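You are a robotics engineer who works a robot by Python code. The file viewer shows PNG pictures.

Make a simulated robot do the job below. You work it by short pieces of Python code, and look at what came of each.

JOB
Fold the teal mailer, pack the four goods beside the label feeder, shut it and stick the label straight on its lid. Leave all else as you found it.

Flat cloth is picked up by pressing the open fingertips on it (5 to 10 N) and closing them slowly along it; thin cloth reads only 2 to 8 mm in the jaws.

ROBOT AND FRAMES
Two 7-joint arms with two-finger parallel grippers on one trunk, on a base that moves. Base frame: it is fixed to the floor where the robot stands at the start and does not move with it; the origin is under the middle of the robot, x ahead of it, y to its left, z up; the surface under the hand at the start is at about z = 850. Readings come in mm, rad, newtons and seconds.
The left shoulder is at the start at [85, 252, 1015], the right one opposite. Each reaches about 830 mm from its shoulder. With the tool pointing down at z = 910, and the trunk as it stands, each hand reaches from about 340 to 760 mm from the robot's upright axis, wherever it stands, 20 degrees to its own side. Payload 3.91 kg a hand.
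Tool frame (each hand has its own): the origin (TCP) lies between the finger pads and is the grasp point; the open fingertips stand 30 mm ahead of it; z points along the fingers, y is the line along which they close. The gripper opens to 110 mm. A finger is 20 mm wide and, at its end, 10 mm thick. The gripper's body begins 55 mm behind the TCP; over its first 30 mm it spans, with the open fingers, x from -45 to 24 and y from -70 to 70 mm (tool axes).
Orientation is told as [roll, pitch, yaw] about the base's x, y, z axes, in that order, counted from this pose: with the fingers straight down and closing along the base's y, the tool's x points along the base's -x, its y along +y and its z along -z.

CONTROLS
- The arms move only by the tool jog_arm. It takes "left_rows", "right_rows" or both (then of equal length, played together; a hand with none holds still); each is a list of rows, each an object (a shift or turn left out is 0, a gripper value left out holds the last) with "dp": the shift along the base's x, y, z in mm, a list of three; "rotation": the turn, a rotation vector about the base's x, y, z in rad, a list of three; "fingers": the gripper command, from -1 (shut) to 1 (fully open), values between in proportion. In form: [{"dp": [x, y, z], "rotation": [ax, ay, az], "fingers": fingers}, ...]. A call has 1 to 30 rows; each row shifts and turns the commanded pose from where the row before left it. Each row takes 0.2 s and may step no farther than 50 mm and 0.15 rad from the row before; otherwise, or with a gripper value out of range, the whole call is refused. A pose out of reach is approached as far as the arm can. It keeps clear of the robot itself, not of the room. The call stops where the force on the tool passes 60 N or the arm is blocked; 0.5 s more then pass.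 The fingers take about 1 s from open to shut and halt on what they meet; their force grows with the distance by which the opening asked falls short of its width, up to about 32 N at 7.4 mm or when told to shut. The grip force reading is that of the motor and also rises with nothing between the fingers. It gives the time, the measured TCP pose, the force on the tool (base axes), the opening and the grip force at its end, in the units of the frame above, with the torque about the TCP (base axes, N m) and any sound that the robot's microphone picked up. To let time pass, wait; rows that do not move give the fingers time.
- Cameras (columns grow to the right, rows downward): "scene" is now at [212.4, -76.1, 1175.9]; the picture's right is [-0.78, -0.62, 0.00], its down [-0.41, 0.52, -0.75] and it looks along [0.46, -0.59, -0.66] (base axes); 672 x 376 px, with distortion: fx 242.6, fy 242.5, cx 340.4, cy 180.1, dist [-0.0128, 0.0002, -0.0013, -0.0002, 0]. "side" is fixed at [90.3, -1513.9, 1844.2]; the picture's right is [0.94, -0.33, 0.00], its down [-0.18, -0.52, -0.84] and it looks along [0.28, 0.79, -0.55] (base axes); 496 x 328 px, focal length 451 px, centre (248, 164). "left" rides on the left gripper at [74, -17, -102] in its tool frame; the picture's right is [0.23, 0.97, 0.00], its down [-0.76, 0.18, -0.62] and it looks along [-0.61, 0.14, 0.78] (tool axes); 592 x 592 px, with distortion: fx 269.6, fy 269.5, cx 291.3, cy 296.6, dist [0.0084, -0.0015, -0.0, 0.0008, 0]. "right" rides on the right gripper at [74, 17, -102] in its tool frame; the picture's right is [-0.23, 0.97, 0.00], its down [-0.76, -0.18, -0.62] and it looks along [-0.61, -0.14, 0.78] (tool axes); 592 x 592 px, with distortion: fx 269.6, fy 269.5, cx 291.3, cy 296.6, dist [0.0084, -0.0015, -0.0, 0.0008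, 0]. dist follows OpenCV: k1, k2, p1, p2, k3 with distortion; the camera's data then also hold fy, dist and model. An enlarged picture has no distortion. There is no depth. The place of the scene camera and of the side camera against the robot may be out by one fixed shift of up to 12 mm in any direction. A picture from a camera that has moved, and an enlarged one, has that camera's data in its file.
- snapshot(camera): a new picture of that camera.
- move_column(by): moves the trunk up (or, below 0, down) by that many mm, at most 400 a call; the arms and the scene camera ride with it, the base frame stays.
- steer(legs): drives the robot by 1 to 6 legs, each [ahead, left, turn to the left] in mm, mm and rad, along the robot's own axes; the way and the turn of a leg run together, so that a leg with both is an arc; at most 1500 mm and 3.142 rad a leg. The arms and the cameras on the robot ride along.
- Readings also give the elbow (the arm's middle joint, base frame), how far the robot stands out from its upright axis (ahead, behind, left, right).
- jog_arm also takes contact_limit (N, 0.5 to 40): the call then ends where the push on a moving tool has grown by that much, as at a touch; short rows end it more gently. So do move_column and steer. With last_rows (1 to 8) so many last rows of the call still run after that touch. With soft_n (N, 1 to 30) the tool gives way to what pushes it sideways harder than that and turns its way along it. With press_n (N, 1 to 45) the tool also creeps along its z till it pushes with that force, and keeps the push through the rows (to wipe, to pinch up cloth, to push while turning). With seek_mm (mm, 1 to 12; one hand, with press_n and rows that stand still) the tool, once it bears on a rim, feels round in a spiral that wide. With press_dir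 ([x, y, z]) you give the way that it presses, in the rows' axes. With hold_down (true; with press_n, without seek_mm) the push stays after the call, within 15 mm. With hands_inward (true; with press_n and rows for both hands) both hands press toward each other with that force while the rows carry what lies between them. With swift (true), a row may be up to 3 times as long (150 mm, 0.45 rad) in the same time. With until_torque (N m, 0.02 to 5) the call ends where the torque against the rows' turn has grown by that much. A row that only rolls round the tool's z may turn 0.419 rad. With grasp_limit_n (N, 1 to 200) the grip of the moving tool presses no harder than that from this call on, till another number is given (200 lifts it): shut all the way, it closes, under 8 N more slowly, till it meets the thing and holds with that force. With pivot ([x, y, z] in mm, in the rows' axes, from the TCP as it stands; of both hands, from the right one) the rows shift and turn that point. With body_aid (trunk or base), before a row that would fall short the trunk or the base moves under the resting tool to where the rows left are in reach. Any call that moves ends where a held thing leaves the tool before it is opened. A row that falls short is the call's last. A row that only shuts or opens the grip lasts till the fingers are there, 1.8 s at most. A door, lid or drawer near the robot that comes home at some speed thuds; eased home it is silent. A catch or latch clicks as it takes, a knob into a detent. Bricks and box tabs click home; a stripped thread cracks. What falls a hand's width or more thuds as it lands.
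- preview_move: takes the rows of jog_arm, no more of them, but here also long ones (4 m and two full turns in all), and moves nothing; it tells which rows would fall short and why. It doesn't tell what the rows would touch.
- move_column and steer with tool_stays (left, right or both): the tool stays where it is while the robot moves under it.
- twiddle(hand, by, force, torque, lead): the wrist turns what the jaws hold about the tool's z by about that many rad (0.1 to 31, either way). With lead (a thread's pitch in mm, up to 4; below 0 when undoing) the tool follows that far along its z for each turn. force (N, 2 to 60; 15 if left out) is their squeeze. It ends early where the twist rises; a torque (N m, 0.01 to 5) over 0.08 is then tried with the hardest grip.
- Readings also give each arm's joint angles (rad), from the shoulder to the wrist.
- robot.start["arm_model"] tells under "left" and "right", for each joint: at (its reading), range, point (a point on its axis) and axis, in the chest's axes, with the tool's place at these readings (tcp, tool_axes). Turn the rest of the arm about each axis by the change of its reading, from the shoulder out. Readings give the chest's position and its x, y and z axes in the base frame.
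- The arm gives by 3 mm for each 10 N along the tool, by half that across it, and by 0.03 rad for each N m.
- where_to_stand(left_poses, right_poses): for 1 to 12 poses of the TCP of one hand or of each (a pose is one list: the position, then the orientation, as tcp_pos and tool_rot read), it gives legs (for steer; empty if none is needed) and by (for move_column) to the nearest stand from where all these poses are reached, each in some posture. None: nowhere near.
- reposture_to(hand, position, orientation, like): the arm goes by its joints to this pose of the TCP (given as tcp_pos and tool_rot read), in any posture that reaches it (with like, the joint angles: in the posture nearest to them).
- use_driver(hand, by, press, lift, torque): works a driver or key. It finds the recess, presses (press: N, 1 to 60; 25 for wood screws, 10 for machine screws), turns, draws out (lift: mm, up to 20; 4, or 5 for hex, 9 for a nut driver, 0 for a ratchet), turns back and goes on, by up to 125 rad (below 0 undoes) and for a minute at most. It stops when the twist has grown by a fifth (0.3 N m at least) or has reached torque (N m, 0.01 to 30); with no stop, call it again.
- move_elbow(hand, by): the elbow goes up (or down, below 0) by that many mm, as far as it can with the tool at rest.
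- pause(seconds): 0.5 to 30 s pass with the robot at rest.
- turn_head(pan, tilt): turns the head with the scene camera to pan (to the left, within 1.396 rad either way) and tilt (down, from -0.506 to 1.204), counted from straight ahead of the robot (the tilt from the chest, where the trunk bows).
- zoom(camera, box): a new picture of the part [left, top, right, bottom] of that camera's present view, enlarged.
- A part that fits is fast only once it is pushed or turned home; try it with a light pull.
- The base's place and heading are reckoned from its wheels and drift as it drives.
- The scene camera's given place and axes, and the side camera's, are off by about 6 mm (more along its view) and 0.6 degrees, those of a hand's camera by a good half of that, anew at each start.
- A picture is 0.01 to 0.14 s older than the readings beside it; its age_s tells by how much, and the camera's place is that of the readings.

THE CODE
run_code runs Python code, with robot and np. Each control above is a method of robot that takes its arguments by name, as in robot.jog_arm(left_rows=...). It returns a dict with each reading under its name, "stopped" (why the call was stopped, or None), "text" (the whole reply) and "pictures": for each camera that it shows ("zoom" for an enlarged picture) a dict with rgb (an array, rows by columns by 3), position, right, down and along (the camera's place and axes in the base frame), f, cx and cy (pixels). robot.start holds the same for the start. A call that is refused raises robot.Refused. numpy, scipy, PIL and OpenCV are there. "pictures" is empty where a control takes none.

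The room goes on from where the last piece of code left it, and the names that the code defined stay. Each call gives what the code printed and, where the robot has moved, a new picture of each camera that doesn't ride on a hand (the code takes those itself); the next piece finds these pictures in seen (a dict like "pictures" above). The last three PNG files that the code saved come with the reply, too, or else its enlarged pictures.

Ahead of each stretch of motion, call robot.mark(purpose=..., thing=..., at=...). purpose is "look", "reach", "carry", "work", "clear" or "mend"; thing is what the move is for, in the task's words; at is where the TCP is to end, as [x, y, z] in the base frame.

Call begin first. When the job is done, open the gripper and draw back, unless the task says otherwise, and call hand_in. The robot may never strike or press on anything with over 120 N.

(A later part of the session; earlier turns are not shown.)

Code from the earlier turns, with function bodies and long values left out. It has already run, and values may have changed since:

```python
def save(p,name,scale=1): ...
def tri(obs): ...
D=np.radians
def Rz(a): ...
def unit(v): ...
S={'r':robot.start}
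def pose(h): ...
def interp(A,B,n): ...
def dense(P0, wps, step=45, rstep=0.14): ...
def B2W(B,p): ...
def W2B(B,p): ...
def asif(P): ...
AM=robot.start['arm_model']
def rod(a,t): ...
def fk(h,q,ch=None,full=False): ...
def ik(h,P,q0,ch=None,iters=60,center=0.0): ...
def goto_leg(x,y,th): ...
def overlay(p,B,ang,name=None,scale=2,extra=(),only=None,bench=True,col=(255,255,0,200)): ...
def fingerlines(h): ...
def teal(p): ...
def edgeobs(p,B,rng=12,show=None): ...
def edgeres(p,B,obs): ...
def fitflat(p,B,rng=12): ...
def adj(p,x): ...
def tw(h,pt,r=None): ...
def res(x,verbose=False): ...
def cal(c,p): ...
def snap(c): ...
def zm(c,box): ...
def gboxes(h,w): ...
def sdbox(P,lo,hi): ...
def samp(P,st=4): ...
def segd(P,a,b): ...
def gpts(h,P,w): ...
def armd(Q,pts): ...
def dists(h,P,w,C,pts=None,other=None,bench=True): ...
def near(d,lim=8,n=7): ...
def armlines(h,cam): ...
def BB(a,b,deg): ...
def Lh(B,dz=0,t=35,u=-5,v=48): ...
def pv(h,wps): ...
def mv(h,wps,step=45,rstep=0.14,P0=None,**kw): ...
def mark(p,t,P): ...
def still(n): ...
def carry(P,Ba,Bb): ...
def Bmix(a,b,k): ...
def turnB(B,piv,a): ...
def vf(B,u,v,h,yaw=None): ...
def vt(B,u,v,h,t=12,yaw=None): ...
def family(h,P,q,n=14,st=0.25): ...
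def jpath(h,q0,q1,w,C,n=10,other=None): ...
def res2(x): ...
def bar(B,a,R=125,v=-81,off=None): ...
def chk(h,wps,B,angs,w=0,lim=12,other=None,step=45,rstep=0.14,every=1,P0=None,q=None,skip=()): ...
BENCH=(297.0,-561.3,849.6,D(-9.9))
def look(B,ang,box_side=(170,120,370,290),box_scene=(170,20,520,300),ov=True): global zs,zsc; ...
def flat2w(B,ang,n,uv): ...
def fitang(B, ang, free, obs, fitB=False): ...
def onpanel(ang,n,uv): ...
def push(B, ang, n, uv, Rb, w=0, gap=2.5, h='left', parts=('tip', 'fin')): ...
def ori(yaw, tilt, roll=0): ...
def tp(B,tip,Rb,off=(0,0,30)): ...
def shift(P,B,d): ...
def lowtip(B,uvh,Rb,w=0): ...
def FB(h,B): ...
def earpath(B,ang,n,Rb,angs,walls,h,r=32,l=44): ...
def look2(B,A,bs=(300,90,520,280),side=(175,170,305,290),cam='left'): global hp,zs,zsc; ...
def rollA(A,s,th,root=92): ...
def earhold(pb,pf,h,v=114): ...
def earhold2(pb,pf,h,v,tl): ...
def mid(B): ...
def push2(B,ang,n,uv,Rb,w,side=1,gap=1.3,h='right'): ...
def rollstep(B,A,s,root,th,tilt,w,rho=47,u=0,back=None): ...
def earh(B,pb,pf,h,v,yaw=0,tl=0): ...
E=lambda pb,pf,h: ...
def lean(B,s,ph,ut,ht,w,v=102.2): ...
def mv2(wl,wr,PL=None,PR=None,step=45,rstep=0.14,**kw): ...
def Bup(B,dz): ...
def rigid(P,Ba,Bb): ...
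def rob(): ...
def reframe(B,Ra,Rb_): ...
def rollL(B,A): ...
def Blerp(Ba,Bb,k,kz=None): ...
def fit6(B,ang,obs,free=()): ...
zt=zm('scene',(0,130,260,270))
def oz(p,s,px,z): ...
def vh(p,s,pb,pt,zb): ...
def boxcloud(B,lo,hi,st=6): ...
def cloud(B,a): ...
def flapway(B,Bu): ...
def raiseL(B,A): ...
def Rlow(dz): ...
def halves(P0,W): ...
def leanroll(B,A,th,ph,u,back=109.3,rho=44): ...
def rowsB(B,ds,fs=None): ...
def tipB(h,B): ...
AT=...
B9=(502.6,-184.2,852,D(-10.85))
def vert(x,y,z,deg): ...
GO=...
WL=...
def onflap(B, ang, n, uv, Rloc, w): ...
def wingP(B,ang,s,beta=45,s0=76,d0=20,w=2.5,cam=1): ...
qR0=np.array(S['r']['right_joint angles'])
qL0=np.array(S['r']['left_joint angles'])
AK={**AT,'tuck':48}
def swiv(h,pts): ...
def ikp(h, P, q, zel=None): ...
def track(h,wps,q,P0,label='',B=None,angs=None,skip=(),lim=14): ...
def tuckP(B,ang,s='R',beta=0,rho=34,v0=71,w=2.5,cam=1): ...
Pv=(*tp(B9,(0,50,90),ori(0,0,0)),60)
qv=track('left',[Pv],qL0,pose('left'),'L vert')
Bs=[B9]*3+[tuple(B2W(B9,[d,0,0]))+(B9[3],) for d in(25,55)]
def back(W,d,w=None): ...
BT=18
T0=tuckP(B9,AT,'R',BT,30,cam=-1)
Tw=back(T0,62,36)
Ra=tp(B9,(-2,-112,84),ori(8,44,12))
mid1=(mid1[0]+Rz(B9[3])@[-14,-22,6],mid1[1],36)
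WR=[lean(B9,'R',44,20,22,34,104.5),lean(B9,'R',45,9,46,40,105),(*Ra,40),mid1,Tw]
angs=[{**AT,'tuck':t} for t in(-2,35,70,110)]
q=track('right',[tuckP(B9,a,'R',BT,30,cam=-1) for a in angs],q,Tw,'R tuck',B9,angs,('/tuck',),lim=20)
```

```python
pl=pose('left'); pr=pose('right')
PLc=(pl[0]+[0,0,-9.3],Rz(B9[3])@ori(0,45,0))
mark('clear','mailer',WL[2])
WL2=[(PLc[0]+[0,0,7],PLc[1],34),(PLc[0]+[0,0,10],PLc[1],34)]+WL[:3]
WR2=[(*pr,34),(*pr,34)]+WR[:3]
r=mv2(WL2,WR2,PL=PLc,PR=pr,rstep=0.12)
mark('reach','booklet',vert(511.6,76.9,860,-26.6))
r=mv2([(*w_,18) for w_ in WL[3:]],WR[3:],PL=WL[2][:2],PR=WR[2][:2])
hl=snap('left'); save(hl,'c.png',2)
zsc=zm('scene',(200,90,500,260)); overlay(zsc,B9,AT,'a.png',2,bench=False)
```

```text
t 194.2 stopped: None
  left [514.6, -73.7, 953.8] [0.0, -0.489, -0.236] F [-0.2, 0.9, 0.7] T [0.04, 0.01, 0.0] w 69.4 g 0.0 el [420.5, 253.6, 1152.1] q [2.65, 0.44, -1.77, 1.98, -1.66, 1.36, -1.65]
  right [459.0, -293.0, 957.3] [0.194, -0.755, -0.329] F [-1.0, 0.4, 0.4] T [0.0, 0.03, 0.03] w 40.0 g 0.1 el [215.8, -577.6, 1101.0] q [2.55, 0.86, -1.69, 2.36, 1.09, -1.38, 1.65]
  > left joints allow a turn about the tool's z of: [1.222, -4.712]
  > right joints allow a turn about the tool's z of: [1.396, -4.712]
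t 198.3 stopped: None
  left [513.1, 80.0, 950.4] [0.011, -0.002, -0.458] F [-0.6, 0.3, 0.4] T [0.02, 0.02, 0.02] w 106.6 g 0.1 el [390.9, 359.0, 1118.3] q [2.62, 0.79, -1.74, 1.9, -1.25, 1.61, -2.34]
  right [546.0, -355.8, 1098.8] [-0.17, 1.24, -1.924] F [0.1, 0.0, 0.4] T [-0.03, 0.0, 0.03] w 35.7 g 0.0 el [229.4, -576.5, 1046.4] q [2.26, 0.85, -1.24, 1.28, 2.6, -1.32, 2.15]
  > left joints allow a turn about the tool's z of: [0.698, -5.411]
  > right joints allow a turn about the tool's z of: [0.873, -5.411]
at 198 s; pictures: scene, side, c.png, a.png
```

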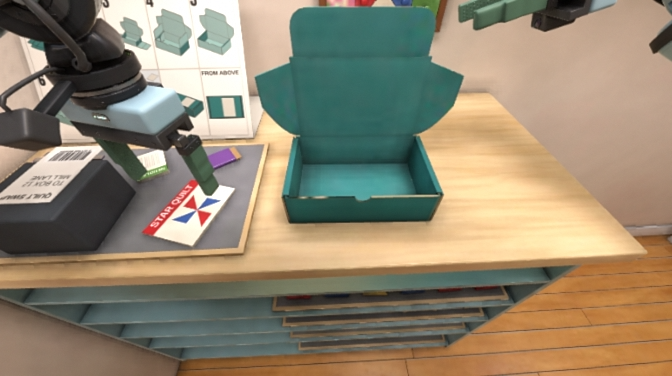

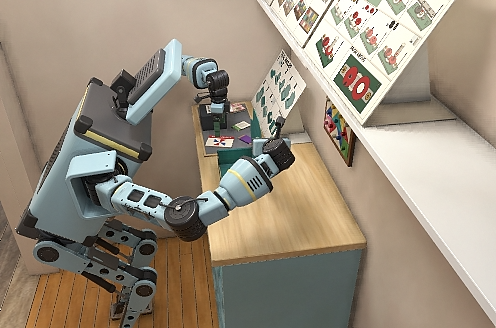

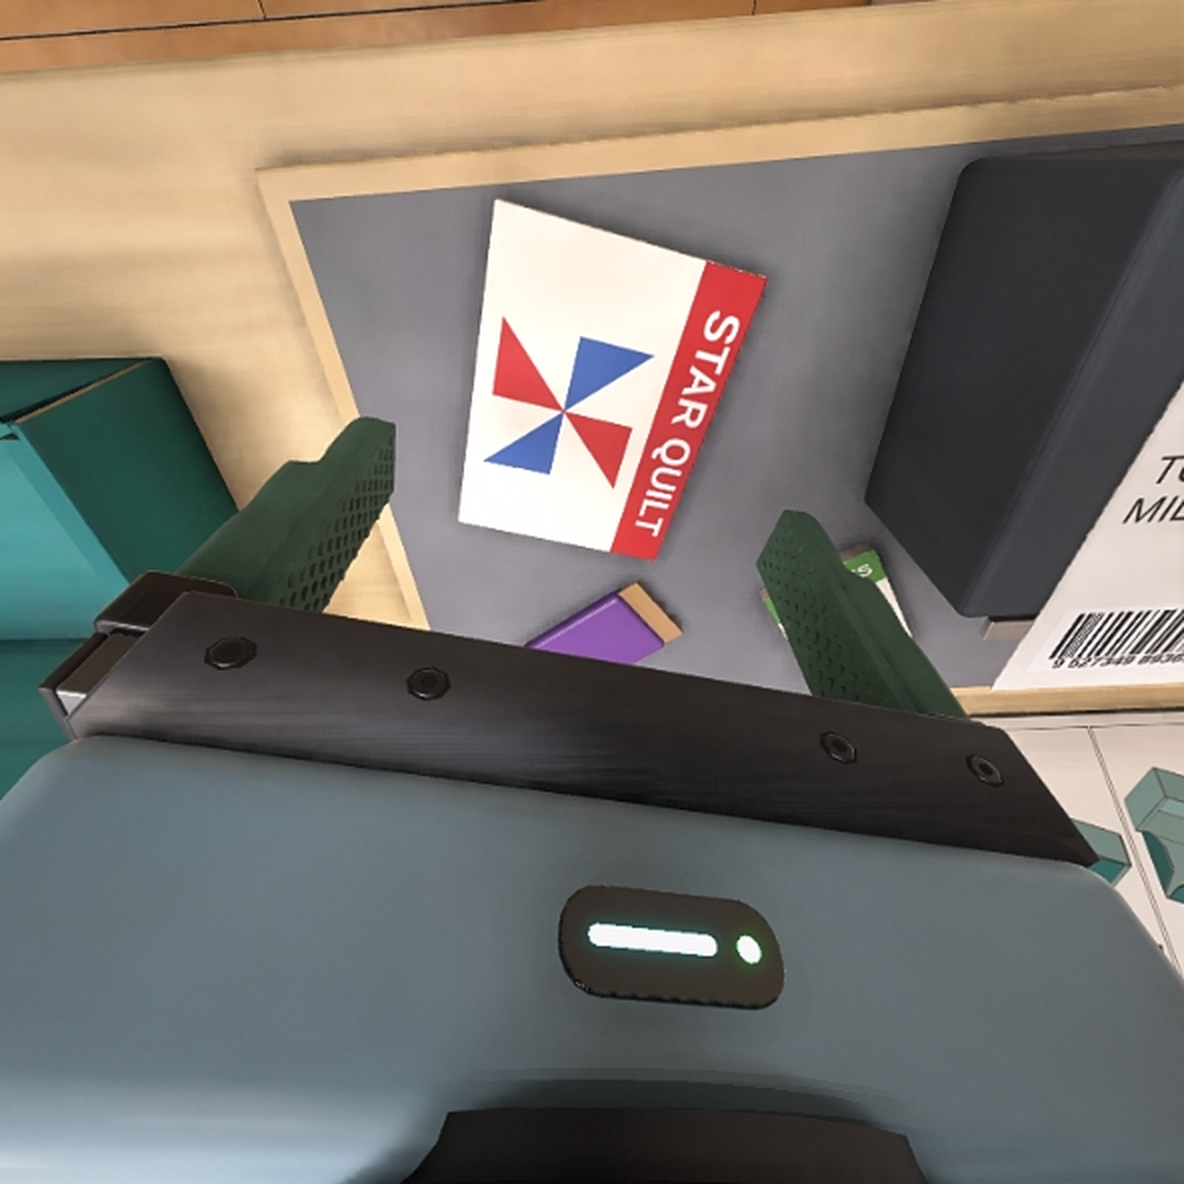

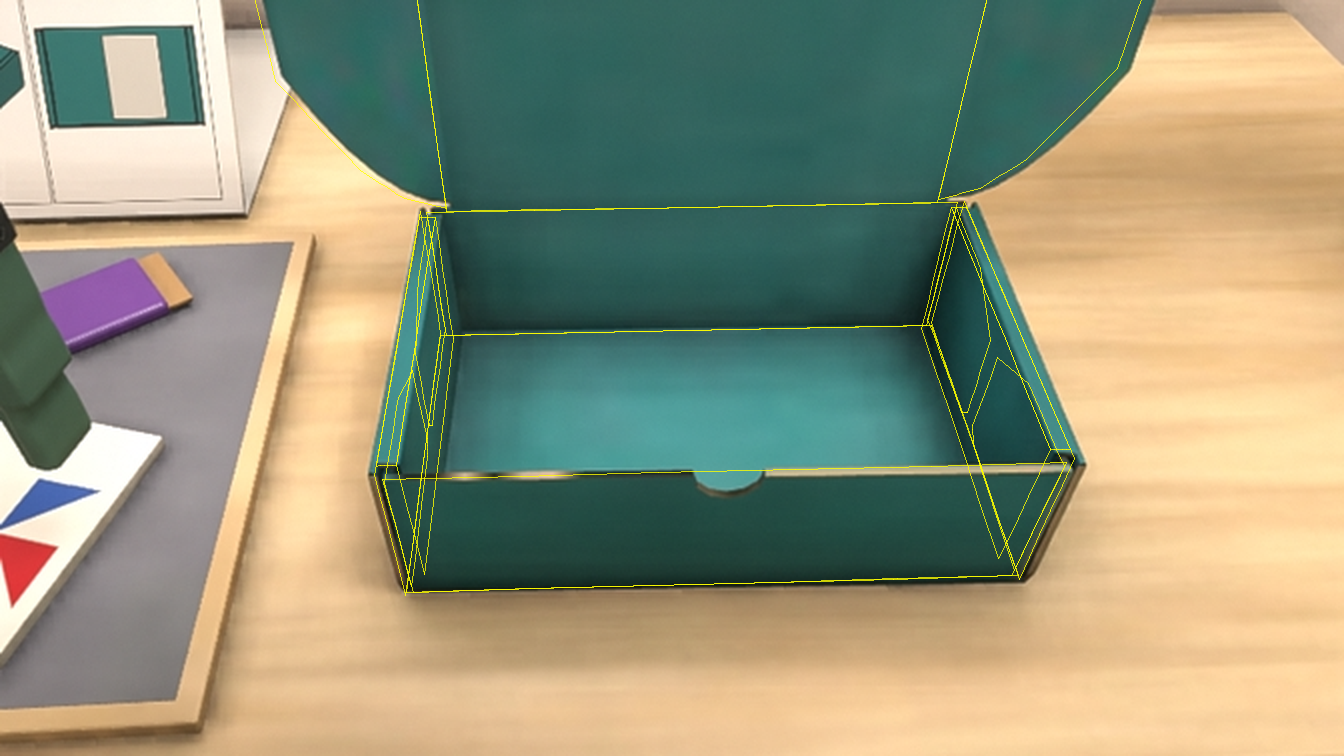

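```python
def t2(pa,sa,a,pb,sb,b): 
    X,res=tri([(pa,a[0]/sa-.5,a[1]/sa-.5),(pb,b[0]/sb-.5,b[1]/sb-.5)]); return X.round(1),res
for a,b in [((496,200),(1008,601)),((767,276),(750,537)),((657,560),(1005,268)),((290,202),(1239,610))]: print(t2(hl,2,a,zt,2,b))
print(t2(hl,2,(459,521),zsc,2,(162,436)))
for z_ in (862,864):
    C=np.array([oz(hl,2,p,z_) for p in [(496,200),(767,276),(657,560),(459,521)]]); print(C.mean(0).round(1),[np.linalg.norm(C[i]-C[i-1]).round(1) for i in range(4)],np.degrees(np.arctan2(*(C[2]+C[3]-C[0]-C[1])[1::-1])).round(1))
```

```text
(array([443.4,  65.2, 861.9]), array([1.2, 1.2]))
(array([480.1, 139.8, 862.9]), array([1.3, 1.3]))
(array([581.7,  92.2, 858.8]), array([1.4, 1.4]))
(array([430.3,   5.4, 856.4]), array([1.1, 1.1]))
(array([541. ,  16. , 861.8]), array([1., 1.]))
[509.9  79.2 862. ] [np.float64(109.1), np.float64(83.6), np.float64(109.5), np.float64(85.1)] -26.5
[509.2  79.3 864. ] [np.float64(108.0), np.float64(82.7), np.float64(108.4), np.float64(84.2)] -26.5
at 198 s; pictures: none, as the robot has not moved
```

```python
def tipW(h='left'): P=pose(h); return (P[0]+P[1]@[0,0,30]).round(1)
G1=vert(510.6,78.6,862,-26.5)
r=mv('left',[(*G1,100)],step=20)
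print(tipW())
r=mv('left',[vert(510.6,78.6,853.5,-26.5)],P0=G1,step=1.5,contact_limit=2.5)
print(tipW())
hl=snap('left'); save(hl,'c.png',1.5)
```

```text
t 199.8 stopped: None
  left [510.1, 77.6, 891.4] [0.002, 0.001, -0.459] F [-0.4, -0.4, -0.2] T [-0.01, -0.01, -0.01] w 100.4 g 0.0 el [396.3, 366.2, 1090.4] q [2.51, 0.81, -1.78, 1.96, -1.35, 1.52, -2.31]
  right [545.9, -355.7, 1098.7] [-0.162, 1.24, -1.914] F [-0.1, 0.9, -0.5] T [-0.03, -0.01, -0.01] w 35.7 g 0.0 el [230.3, -573.7, 1044.1] q [2.26, 0.85, -1.24, 1.29, 2.6, -1.32, 2.15]
  > left joints allow a turn about the tool's z of: [0.698, -5.411]
[510.1  77.7 861.4]
t 201.3 stopped: stopped in row 5 (left hand): the force on the tool changed by as much as was asked; the commanded pose now lies on the row's line, as far along as the tool got
  left [509.7, 76.9, 888.4] [0.002, 0.001, -0.459] F [-0.5, 0.6, 0.3] T [-0.03, 0.02, 0.0] w 100.4 g 0.0 el [398.3, 366.3, 1090.2] q [2.5, 0.81, -1.78, 1.96, -1.36, 1.51, -2.31]
  right [545.8, -355.7, 1098.7] [-0.162, 1.24, -1.914] F [0.0, 0.5, 0.1] T [-0.01, -0.02, 0.02] w 35.7 g 0.0 el [230.3, -573.7, 1044.1] q [2.26, 0.85, -1.24, 1.29, 2.6, -1.32, 2.15]
  > left joints allow a turn about the tool's z of: [0.698, -5.411]
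  > stopped in row 5 (left hand): the force on the tool changed by as much as was asked; the commanded pose now lies on the row's line, as far along as the tool got
[509.7  77.  858.4]
at 201 s; pictures: scene, side, c.png
```

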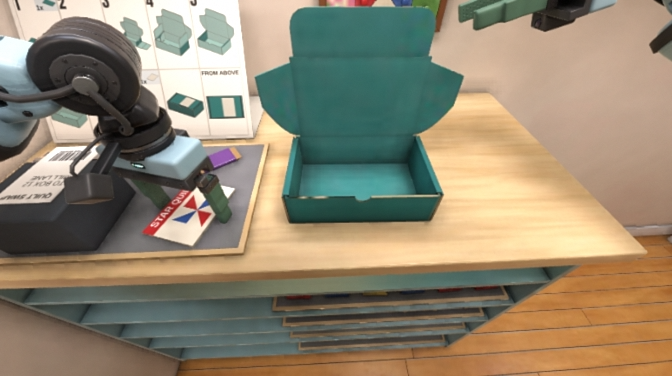

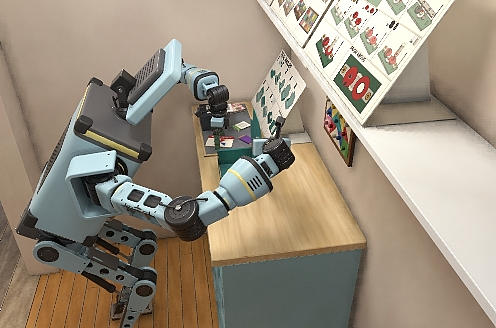

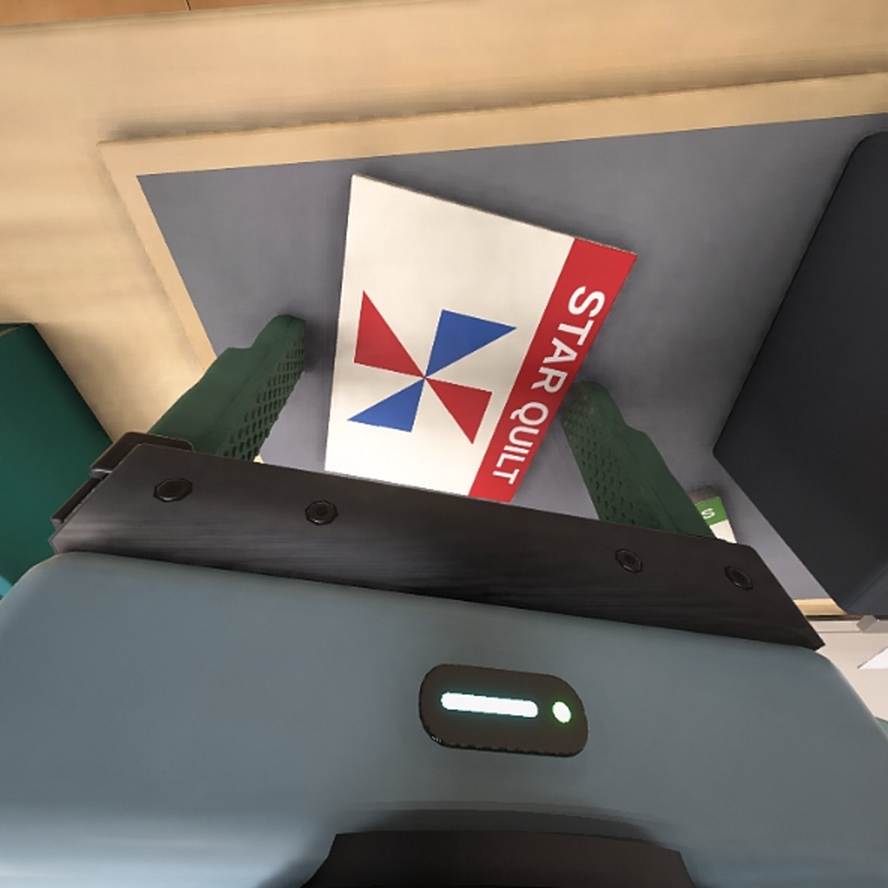

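```python
G2=vert(511.1,79.8,857.7,-26.5)
r=mv('left',[(*G2,90),(*G2,0),(*G2,0),(*G2,0)],grasp_limit_n=14)
print(tipW())
hl=snap('left'); save(hl,'c.png',1.5)
```

```text
t 203.1 stopped: None
  left [512.4, 80.5, 888.7] [-0.001, 0.002, -0.462] F [1.5, 0.5, 3.6] T [0.14, -0.09, 0.02] w 84.3 g 12.7 el [398.5, 366.0, 1090.6] q [2.5, 0.82, -1.78, 1.95, -1.36, 1.52, -2.32]
  right [545.8, -355.6, 1098.7] [-0.162, 1.24, -1.914] F [0.3, 0.5, -0.5] T [0.03, 0.0, 0.03] w 35.7 g 0.1 el [230.3, -573.7, 1044.1] q [2.26, 0.85, -1.24, 1.29, 2.6, -1.32, 2.15]
  > left joints allow a turn about the tool's z of: [0.698, -5.411]
[512.3  80.5 858.7]
at 203 s; pictures: scene, side, c.png
```

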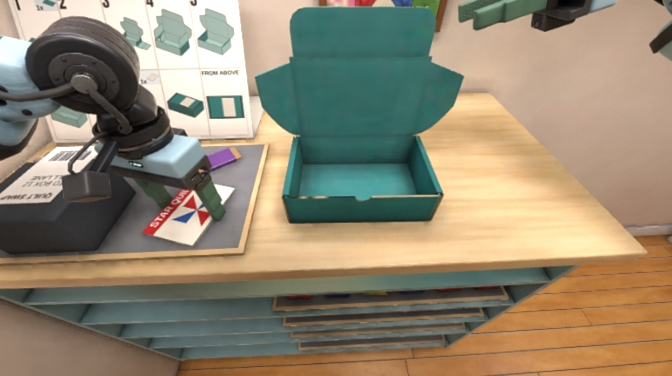

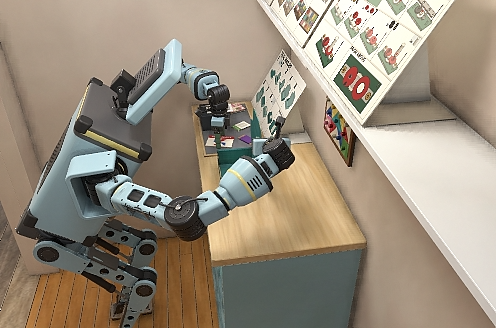

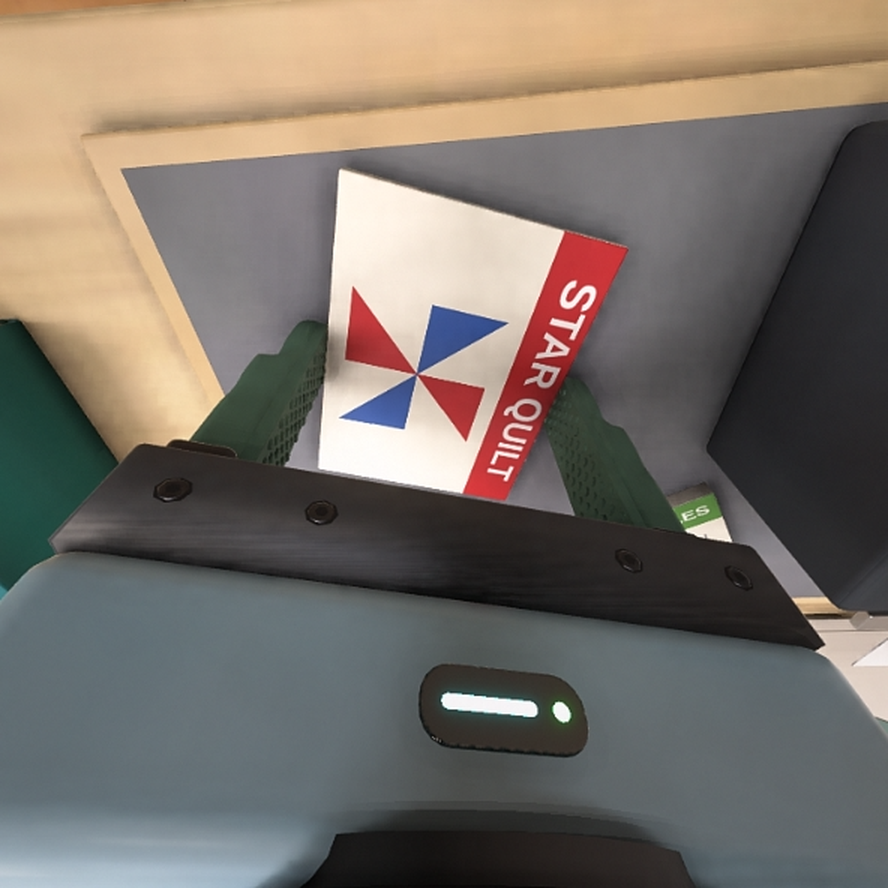

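```python
B9=(502.8,-185.3,852,D(-10.85))
def inbox(u,v,h,deg=0): return tp(B9,(u,v,h),ori(deg,0,0))
mark('carry','booklet',inbox(3,-32,1))
WC=[(*vert(512,80,872,-26.4),None,7),(*vert(511,70,915,-25),None,22),(*inbox(-14,185,88,-10),None,30),(*inbox(-8,60,92,-3),None,35),(*inbox(1,-22,84,0),None,28),(*inbox(2,-32,70,0),None,10)]
chk('left',[w_[:2] for w_ in WC]+[inbox(2,-32,1)],B9,AT,w=85,lim=12,every=3,other=('right',pose('right'),36))
r=mv('left',WC,P0=(pose('left')[0]+[0,0,-1],pose('left')[1]))
tipB('left',B9)
hl=snap('left'); overlay(hl,B9,AT,'c.png',1.5,bench=False,only=['base','front','inL','inR','back'])
```

```text
1 [-41. 262.  20.] q [2.5, 0.8, -1.8, 1.9, -1.3, 1.5, -2.3]  tip+/goods:4 tip-/goods:4
2 [-40. 252.  63.] q [2.6, 0.8, -1.7, 1.9, -1.3, 1.6, -2.3]  
3 [-27. 219.  76.] q [2.6, 0.7, -1.7, 1.8, -1.2, 1.6, -2.2]  
4 [-14. 185.  88.] q [2.6, 0.6, -1.7, 1.7, -1.2, 1.6, -2.2]  
6 [-10. 102.  91.] q [2.6, 0.3, -1.7, 1.6, -1.2, 1.6, -2.0]  
7 [-8. 60. 92.] q [2.6, 0.2, -1.7, 1.5, -1.2, 1.6, -2.0]  
9 [  1. -22.  84.] q [2.6, -0.0, -1.7, 1.2, -1.2, 1.6, -1.9]  
10 [  2. -32.  70.] q [2.5, -0.1, -1.7, 1.2, -1.2, 1.6, -1.9]  
12 [  2. -32.   1.] q [2.5, -0.1, -1.8, 1.2, -1.2, 1.5, -1.9]  tip+/base:1 tip-/base:1 tip+/bench:3 tip-/bench:3 wrist/tuck:8 fin-/inR:10
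t 207.1 stopped: None
  left [499.8, -217.2, 950.8] [-0.005, 0.003, -0.191] F [0.6, -0.2, 0.1] T [-0.01, 0.02, 0.0] w 84.3 g 12.5 el [418.9, 82.0, 1128.7] q [2.55, -0.08, -1.71, 1.16, -1.17, 1.57, -1.94]
  right [545.9, -355.8, 1098.8] [-0.162, 1.24, -1.914] F [0.3, 0.5, -0.4] T [0.0, 0.02, 0.0] w 35.7 g 0.1 el [233.1, -576.1, 1045.5] q [2.26, 0.85, -1.24, 1.28, 2.6, -1.33, 2.15]
  > left joints allow a turn about the tool's z of: [1.047, -3.84]
left tip [  3.  -32.   68.8] palm edge [-20.3 -31.6 153.9] F [ 0.6 -0.1  0.1] T [-0.01  0.02  0.  ] w 84.3
at 207 s; pictures: scene, side, c.png
```

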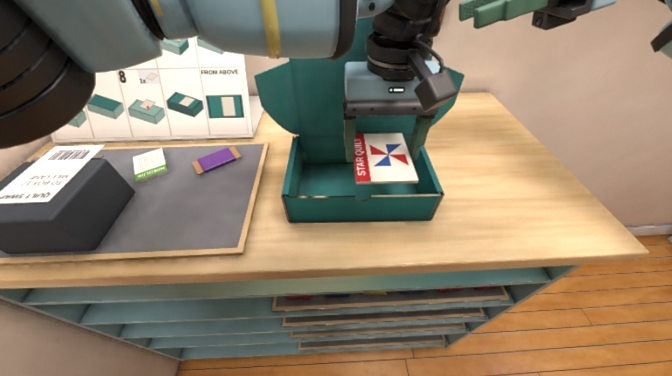

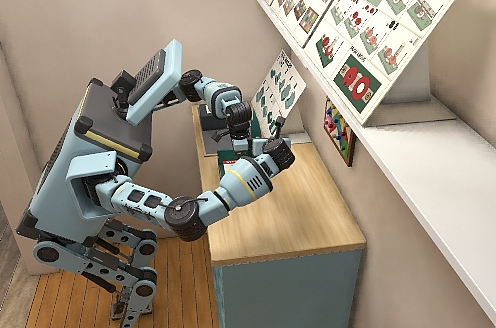

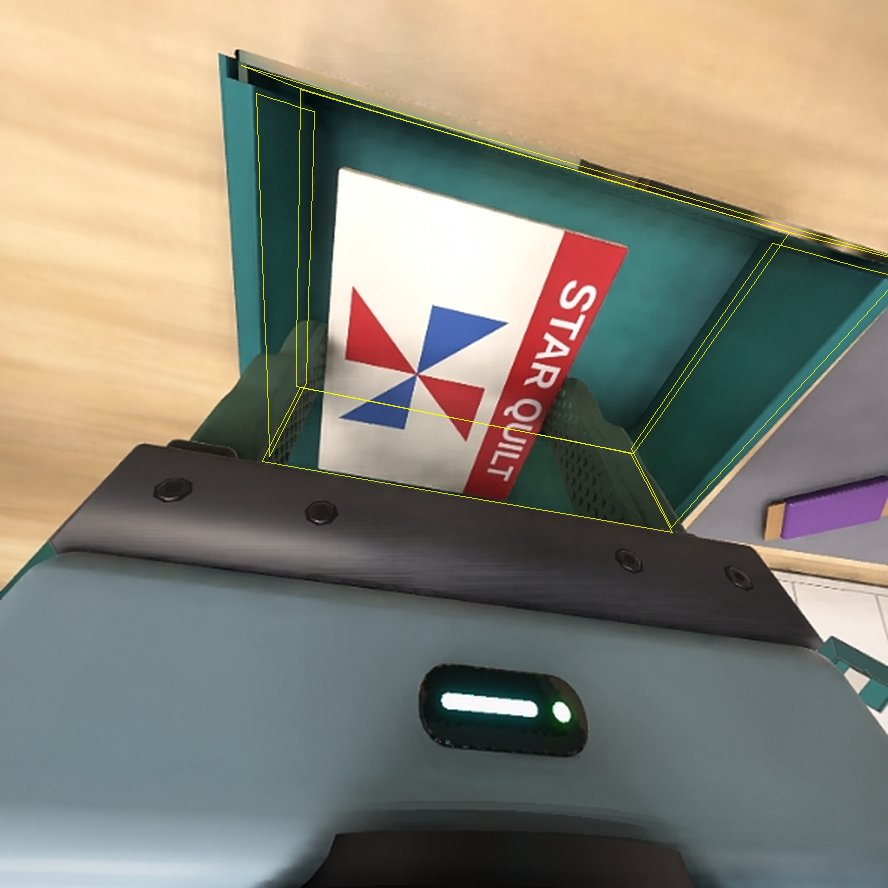

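```python
r=mv('left',[(*inbox(2,-32,30),None,20),(*inbox(2,-32,6.5),None,12)],P0=WC[-1][:2])
r=mv('left',[inbox(2,-32,-3)],P0=inbox(2,-32,6.5),step=1.5,contact_limit=2.5)
tipB('left',B9)
```

```text
t 208.3 stopped: None
  left [500.0, -217.5, 887.6] [-0.007, 0.003, -0.19] F [1.3, 0.4, -0.6] T [-0.01, 0.0, 0.03] w 84.3 g 12.8 el [430.4, 83.6, 1098.6] q [2.46, -0.07, -1.76, 1.23, -1.24, 1.47, -1.9]
  right [546.0, -355.8, 1098.7] [-0.162, 1.24, -1.916] F [-0.4, -0.5, 0.6] T [-0.01, -0.01, -0.01] w 35.7 g 0.1 el [233.1, -576.1, 1045.5] q [2.26, 0.85, -1.24, 1.28, 2.6, -1.33, 2.15]
  > left joints allow a turn about the tool's z of: [1.047, -3.665]
t 209.9 stopped: stopped in row 6 (left hand): the force on the tool changed by as much as was asked; the commanded pose now lies on the row's line, as far along as the tool got
  left [498.5, -218.1, 883.8] [-0.005, 0.003, -0.191] F [0.1, -0.2, 0.8] T [0.06, 0.01, 0.02] w 84.3 g 12.4 el [426.7, 82.0, 1095.1] q [2.45, -0.07, -1.76, 1.23, -1.25, 1.46, -1.9]
  right [545.9, -355.7, 1098.7] [-0.162, 1.24, -1.916] F [-0.6, 0.5, -1.1] T [0.0, 0.04, 0.01] w 35.7 g 0.1 el [233.1, -576.1, 1045.5] q [2.26, 0.85, -1.24, 1.28, 2.6, -1.33, 2.15]
  > left joints allow a turn about the tool's z of: [1.047, -3.84]
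  > stopped in row 6 (left hand): the force on the tool changed by as much as was asked; the commanded pose now lies on the row's line, as far along as the tool got
left tip [  1.9 -33.2   1.8] palm edge [-21.4 -32.7  86.9] F [ 0.1 -0.2  0.8] T [0.06 0.02 0.02] w 84.3
at 210 s; pictures: scene, side
```

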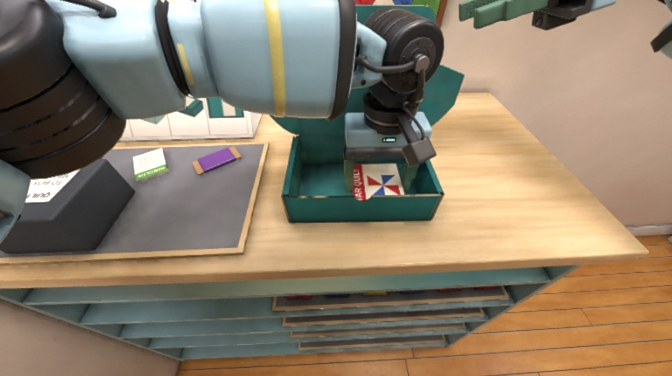

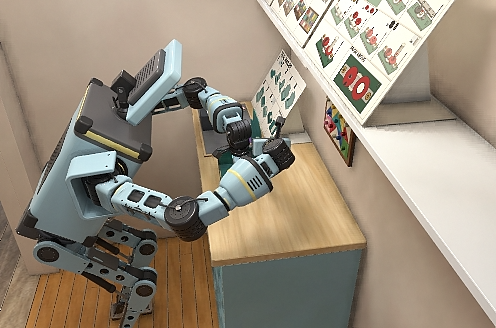

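```python
B9=(502.8,-185.3,852,D(-10.85))
BF=(468.3,196.6,852,D(-9.3)); LB=(605.5,190.5,852,D(-9.1))
EXTRA={'feeder':boxcloud(BF,(0,0,4),(108,120,76)),'label':boxcloud(LB,(-115,0,77),(0,76,81),4)}
def along(g,d): return g[0]+d*np.cos(D(g[2])),g[1]+d*np.sin(D(g[2]))
nx,ny=along(GO['needles'],16)
P=pose('left')
WN=[(*P,92),(*P,92),(*inbox(2,-33,30),92,15),(*inbox(0,-30,72),92,25),(*inbox(-6,30,90),80,35),(*inbox(-8,140,92,6),70,40),(*inbox(15,260,92,18),64,40),(*vert(nx-4,ny-22,930,19),64,38),(*vert(nx,ny-2,905,21.6),64,18)]
chk('left',[w_[:3] for w_ in WN]+[(*vert(nx,ny,859,21.6),64)],B9,AT,w=85,lim=16,every=1,other=('right',pose('right'),36))
```

```text
1 [  2. -33.   2.] q [2.4, -0.1, -1.8, 1.2, -1.2, 1.5, -1.9]  tip+/base:1 tip-/base:2 tip+/bench:4 tip-/bench:4 fin-/inR:6 fin-/stripR:6
2 [  2. -33.   2.] q [2.4, -0.1, -1.8, 1.2, -1.2, 1.5, -1.9]  tip+/base:1 tip-/base:2 tip+/bench:4 tip-/bench:4 fin-/inR:6 fin-/stripR:6
3 [  2. -33.  30.] q [2.5, -0.1, -1.7, 1.2, -1.2, 1.5, -1.9]  fin-/stripR:6 fin-/inR:6 wrist/tuck:10 fin-/eBR:10 tip-/inR:11 fin-/eFR:11
4 [ -0. -30.  72.] q [2.6, -0.1, -1.7, 1.2, -1.2, 1.6, -1.9]  
5 [-3. -0. 81.] q [2.6, 0.0, -1.7, 1.3, -1.2, 1.6, -1.9]  
6 [-6. 30. 90.] q [2.6, 0.1, -1.7, 1.4, -1.2, 1.6, -1.9]  
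7 [-7. 67. 91.] q [2.6, 0.2, -1.7, 1.5, -1.2, 1.6, -1.9]  
8 [ -7. 103.  91.] q [2.6, 0.3, -1.7, 1.6, -1.2, 1.6, -1.9]  
9 [ -8. 140.  92.] q [2.6, 0.4, -1.7, 1.6, -1.2, 1.6, -1.9]  
10 [ -0. 180.  92.] q [2.6, 0.5, -1.7, 1.6, -1.2, 1.6, -1.9]  
11 [  7. 220.  92.] q [2.6, 0.6, -1.7, 1.6, -1.2, 1.6, -1.9]  
12 [ 15. 260.  92.] q [2.6, 0.7, -1.8, 1.6, -1.2, 1.6, -1.9]  
13 [ 35. 293.  87.] q [2.6, 0.7, -1.8, 1.6, -1.2, 1.7, -2.0]  
14 [ 56. 326.  83.] q [2.6, 0.7, -1.8, 1.5, -1.3, 1.7, -2.0]  
15 [ 76. 359.  78.] q [2.6, 0.7, -1.8, 1.3, -1.3, 1.7, -2.1]  
16 [ 76. 380.  53.] q [2.6, 0.8, -1.8, 1.4, -1.3, 1.6, -2.0]  fin+/label:12 tip+/label:16
17 [ 76. 381.  30.] q [2.5, 0.8, -1.9, 1.4, -1.3, 1.6, -2.0]  fin+/label:12
18 [ 76. 382.   7.] q [2.5, 0.8, -1.9, 1.4, -1.3, 1.5, -2.0]  tip+/bench:9 tip-/bench:9 body/label:11 fin+/label:12
at 210 s; pictures: none, as the robot has not moved
```

```python
mark('clear','booklet',inbox(0,-30,72))
r=mv('left',WN[:4])
mark('reach','needles pack',vert(nx,ny,859,21.6))
r=mv('left',WN[4:8],P0=WN[3][:2])
print(tipW())
hl=snap('left'); save(hl,'c.png',2)
zsc=zm('scene',(200,90,500,260)); overlay(zsc,B9,AT,'a.png',2,bench=False)
```

```text
t 211.8 stopped: None
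  left [496.3, -213.3, 953.5] [-0.005, 0.003, -0.191] F [-0.3, -0.8, 0.9] T [-0.01, -0.03, 0.03] w 92.3 g 0.0 el [419.8, 86.4, 1126.9] q [2.54, -0.06, -1.68, 1.18, -1.19, 1.58, -1.93]
  right [546.0, -355.6, 1098.6] [-0.162, 1.24, -1.916] F [0.6, 0.0, -0.5] T [0.0, 0.04, 0.01] w 35.7 g 0.1 el [233.1, -576.1, 1045.5] q [2.26, 0.85, -1.24, 1.28, 2.6, -1.33, 2.15]
  > left joints allow a turn about the tool's z of: [1.047, -4.014]
t 215.0 stopped: None
  left [645.4, 153.3, 960.8] [-0.004, -0.003, 0.326] F [-0.3, -1.0, 1.1] T [-0.02, 0.01, 0.02] w 64.5 g 0.1 el [403.7, 342.8, 1111.1] q [2.57, 0.73, -1.79, 1.34, -1.3, 1.67, -2.05]
  right [545.8, -355.9, 1098.8] [-0.162, 1.24, -1.914] F [0.4, -0.6, -0.7] T [0.0, 0.04, -0.03] w 35.7 g 0.0 el [231.3, -576.3, 1046.6] q [2.26, 0.85, -1.24, 1.29, 2.6, -1.32, 2.15]
  > left joints allow a turn about the tool's z of: [0.873, -5.236]
[645.5 153.2 930.8]
at 215 s; pictures: scene, side, c.png, a.png
```

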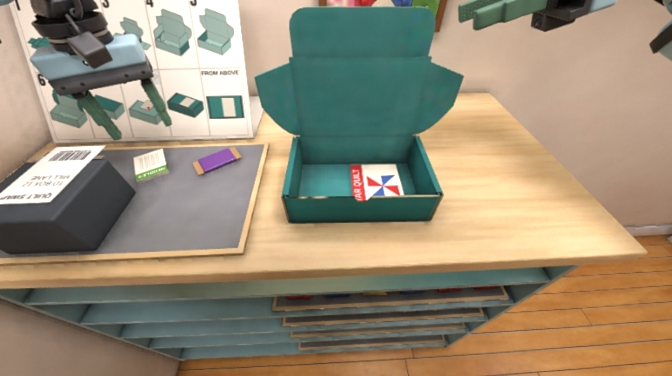

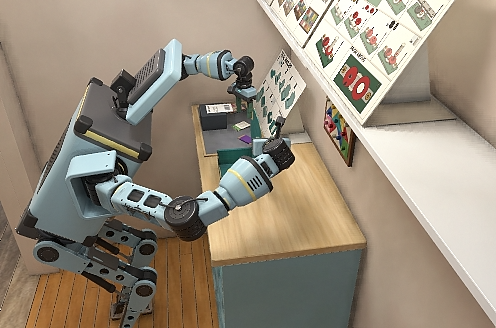

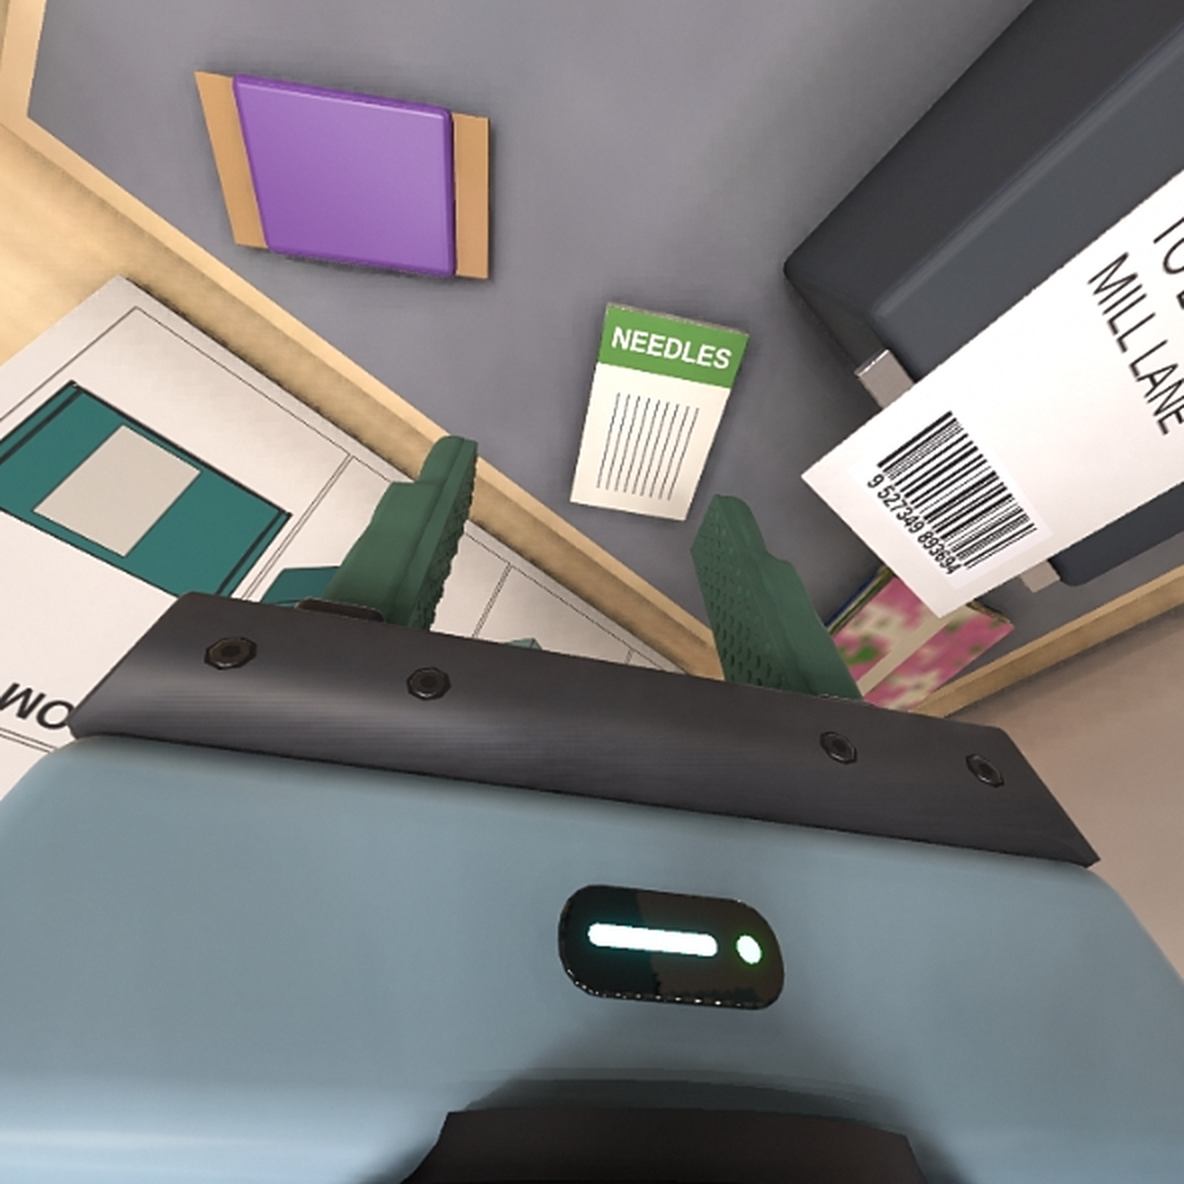

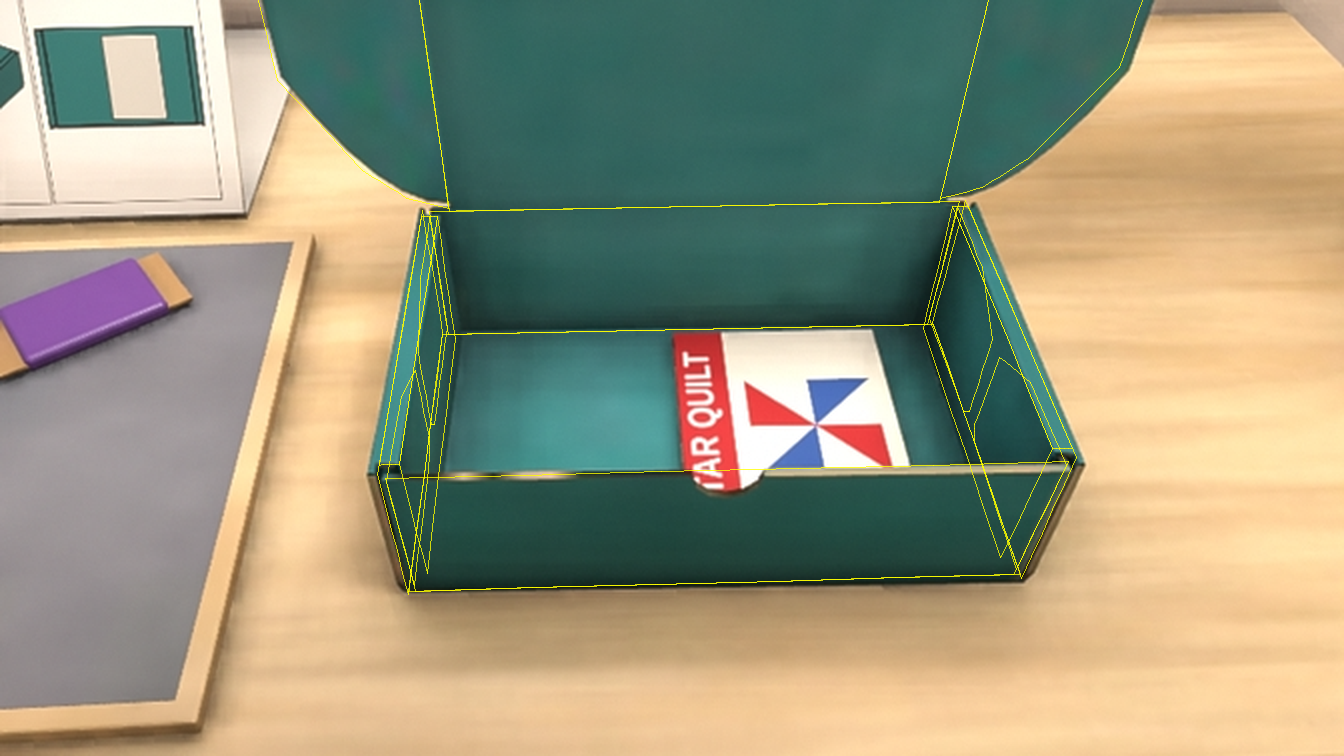

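```python
hlN=hl
def rect(p,s,pts,z_):
    C=np.array([oz(p,s,x,z_) for x in pts]); print(C[:,:2].round(1).tolist(),'c',C.mean(0).round(1),[np.linalg.norm(C[i]-C[i-1]).round(1) for i in range(4)],'dir',np.degrees(np.arctan2(*(C[2]+C[3]-C[0]-C[1])[1::-1])).round(1)); return C
for a,b in [((608,304),(888,222)),((748,334),(722,277)),((685,520),(707,158)),((570,502),(857,114)),((803,477),(565,97)),((941,618),(305,105))]: print(t2(hl,2,a,zt,2,b))
rect(hl,2,[(608,304),(748,334),(685,520),(570,502)],864.5)
rect(hl,2,[(489,118),(488,279),(236,245),(194,71)],862)
print(t2(hl,2,(236,245),zsc,2,(158,254)),t2(hl,2,(194,71),zsc,2,(191,298)),t2(hl,2,(237,80),zsc,2,(165,306)))
zl=zm('left',(390,150,592,340)); save(zl,'a.png',2); zl_lab=zl
```

```text
(array([613.1, 136.1, 862.1]), array([1., 1.]))
(array([594.8, 182.4, 863.3]), array([0.1, 0.1]))
(array([663.8, 209.6, 864. ]), array([0.5, 0.5]))
(array([683.9, 164.4, 861.4]), array([0.6, 0.6]))
(array([609.9, 194.9, 930.6]), array([0.7, 0.7]))
(array([621.6, 268.8, 931.3]), array([0.3, 0.3]))
[[612.3, 136.6], [594.8, 182.0], [663.4, 209.8], [682.1, 164.0]] c [638.1 173.1 864.5] [np.float64(75.0), np.float64(48.6), np.float64(74.1), np.float64(49.5)] dir 21.8
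[[591.6, 83.0], [627.3, 99.8], [661.3, 28.1], [625.3, 11.3]] c [626.4  55.5 862. ] [np.float64(79.2), np.float64(39.4), np.float64(79.3), np.float64(39.7)] dir -64.7
(array([662.5,  26.8, 858.7]), array([0.1, 0.1])) (array([625.8,  10.2, 859.7]), array([0., 0.])) (array([621.4,  20.6, 860.5]), array([0.3, 0.3]))
at 215 s; pictures: a.png
```

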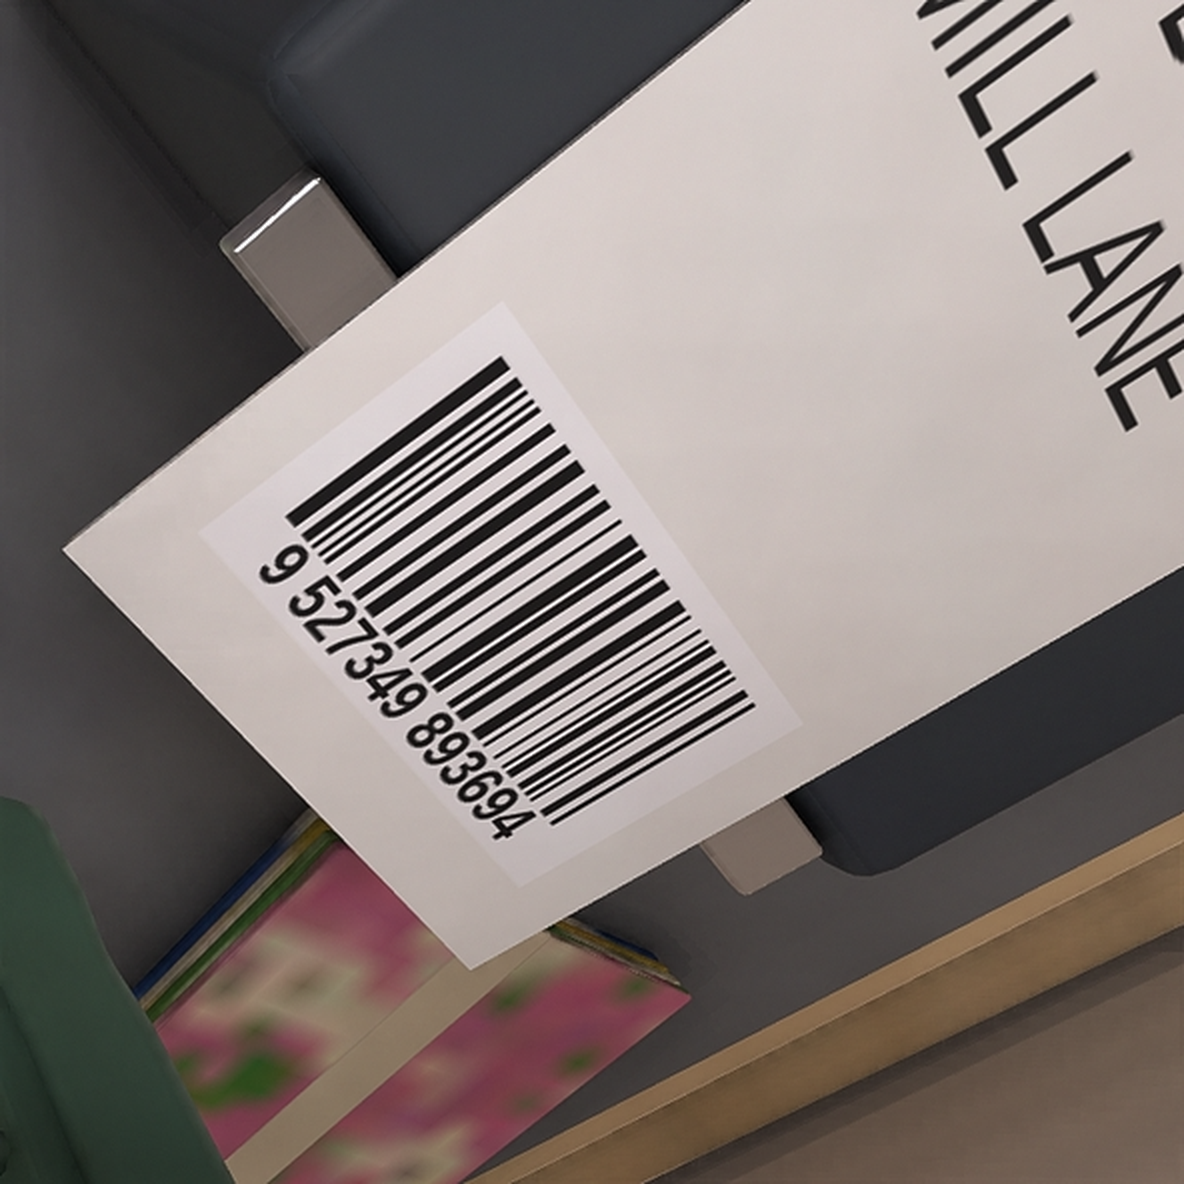

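```python
LB=(609.9,194.9,852,D(-9.0)); BF=(472.5,200.8,852,D(-9.3))
EXTRA={'feeder':boxcloud(BF,(0,0,4),(108,120,76)),'label':boxcloud(LB,(-115,0,77),(0,76,81),4)}
GO['needles']=(638.4,173.3,21.8,49,74); GO['ribbon']=(626.8,55.3,-64.7,39.5,79)
nx,ny=along(GO['needles'],16)
G1=vert(nx,ny,859.0,21.8)
r=mv('left',[(*vert(nx,ny-7,912,21),64,14),(*vert(nx,ny,888,21.8),64,14),(*vert(nx,ny,866,21.8),62,12),(*G1,62,3.6)])
print(tipW())
hl=snap('left'); save(hl,'c.png',1.5)
```

```text
t 217.3 stopped: None
  left [654.3, 180.5, 888.1] [0.004, 0.006, 0.382] F [-0.8, 0.5, 0.3] T [-0.01, 0.0, 0.0] w 62.6 g 0.1 el [404.1, 361.1, 1080.0] q [2.48, 0.79, -1.86, 1.36, -1.35, 1.55, -2.04]
  right [545.8, -355.7, 1098.7] [-0.162, 1.24, -1.914] F [-0.6, -0.1, 0.4] T [-0.02, -0.02, 0.02] w 35.7 g 0.1 el [228.6, -575.1, 1045.4] q [2.26, 0.85, -1.24, 1.28, 2.6, -1.33, 2.15]
  > left joints allow a turn about the tool's z of: [0.873, -5.061]
[654.1 180.5 858.1]
at 217 s; pictures: scene, side, c.png
```

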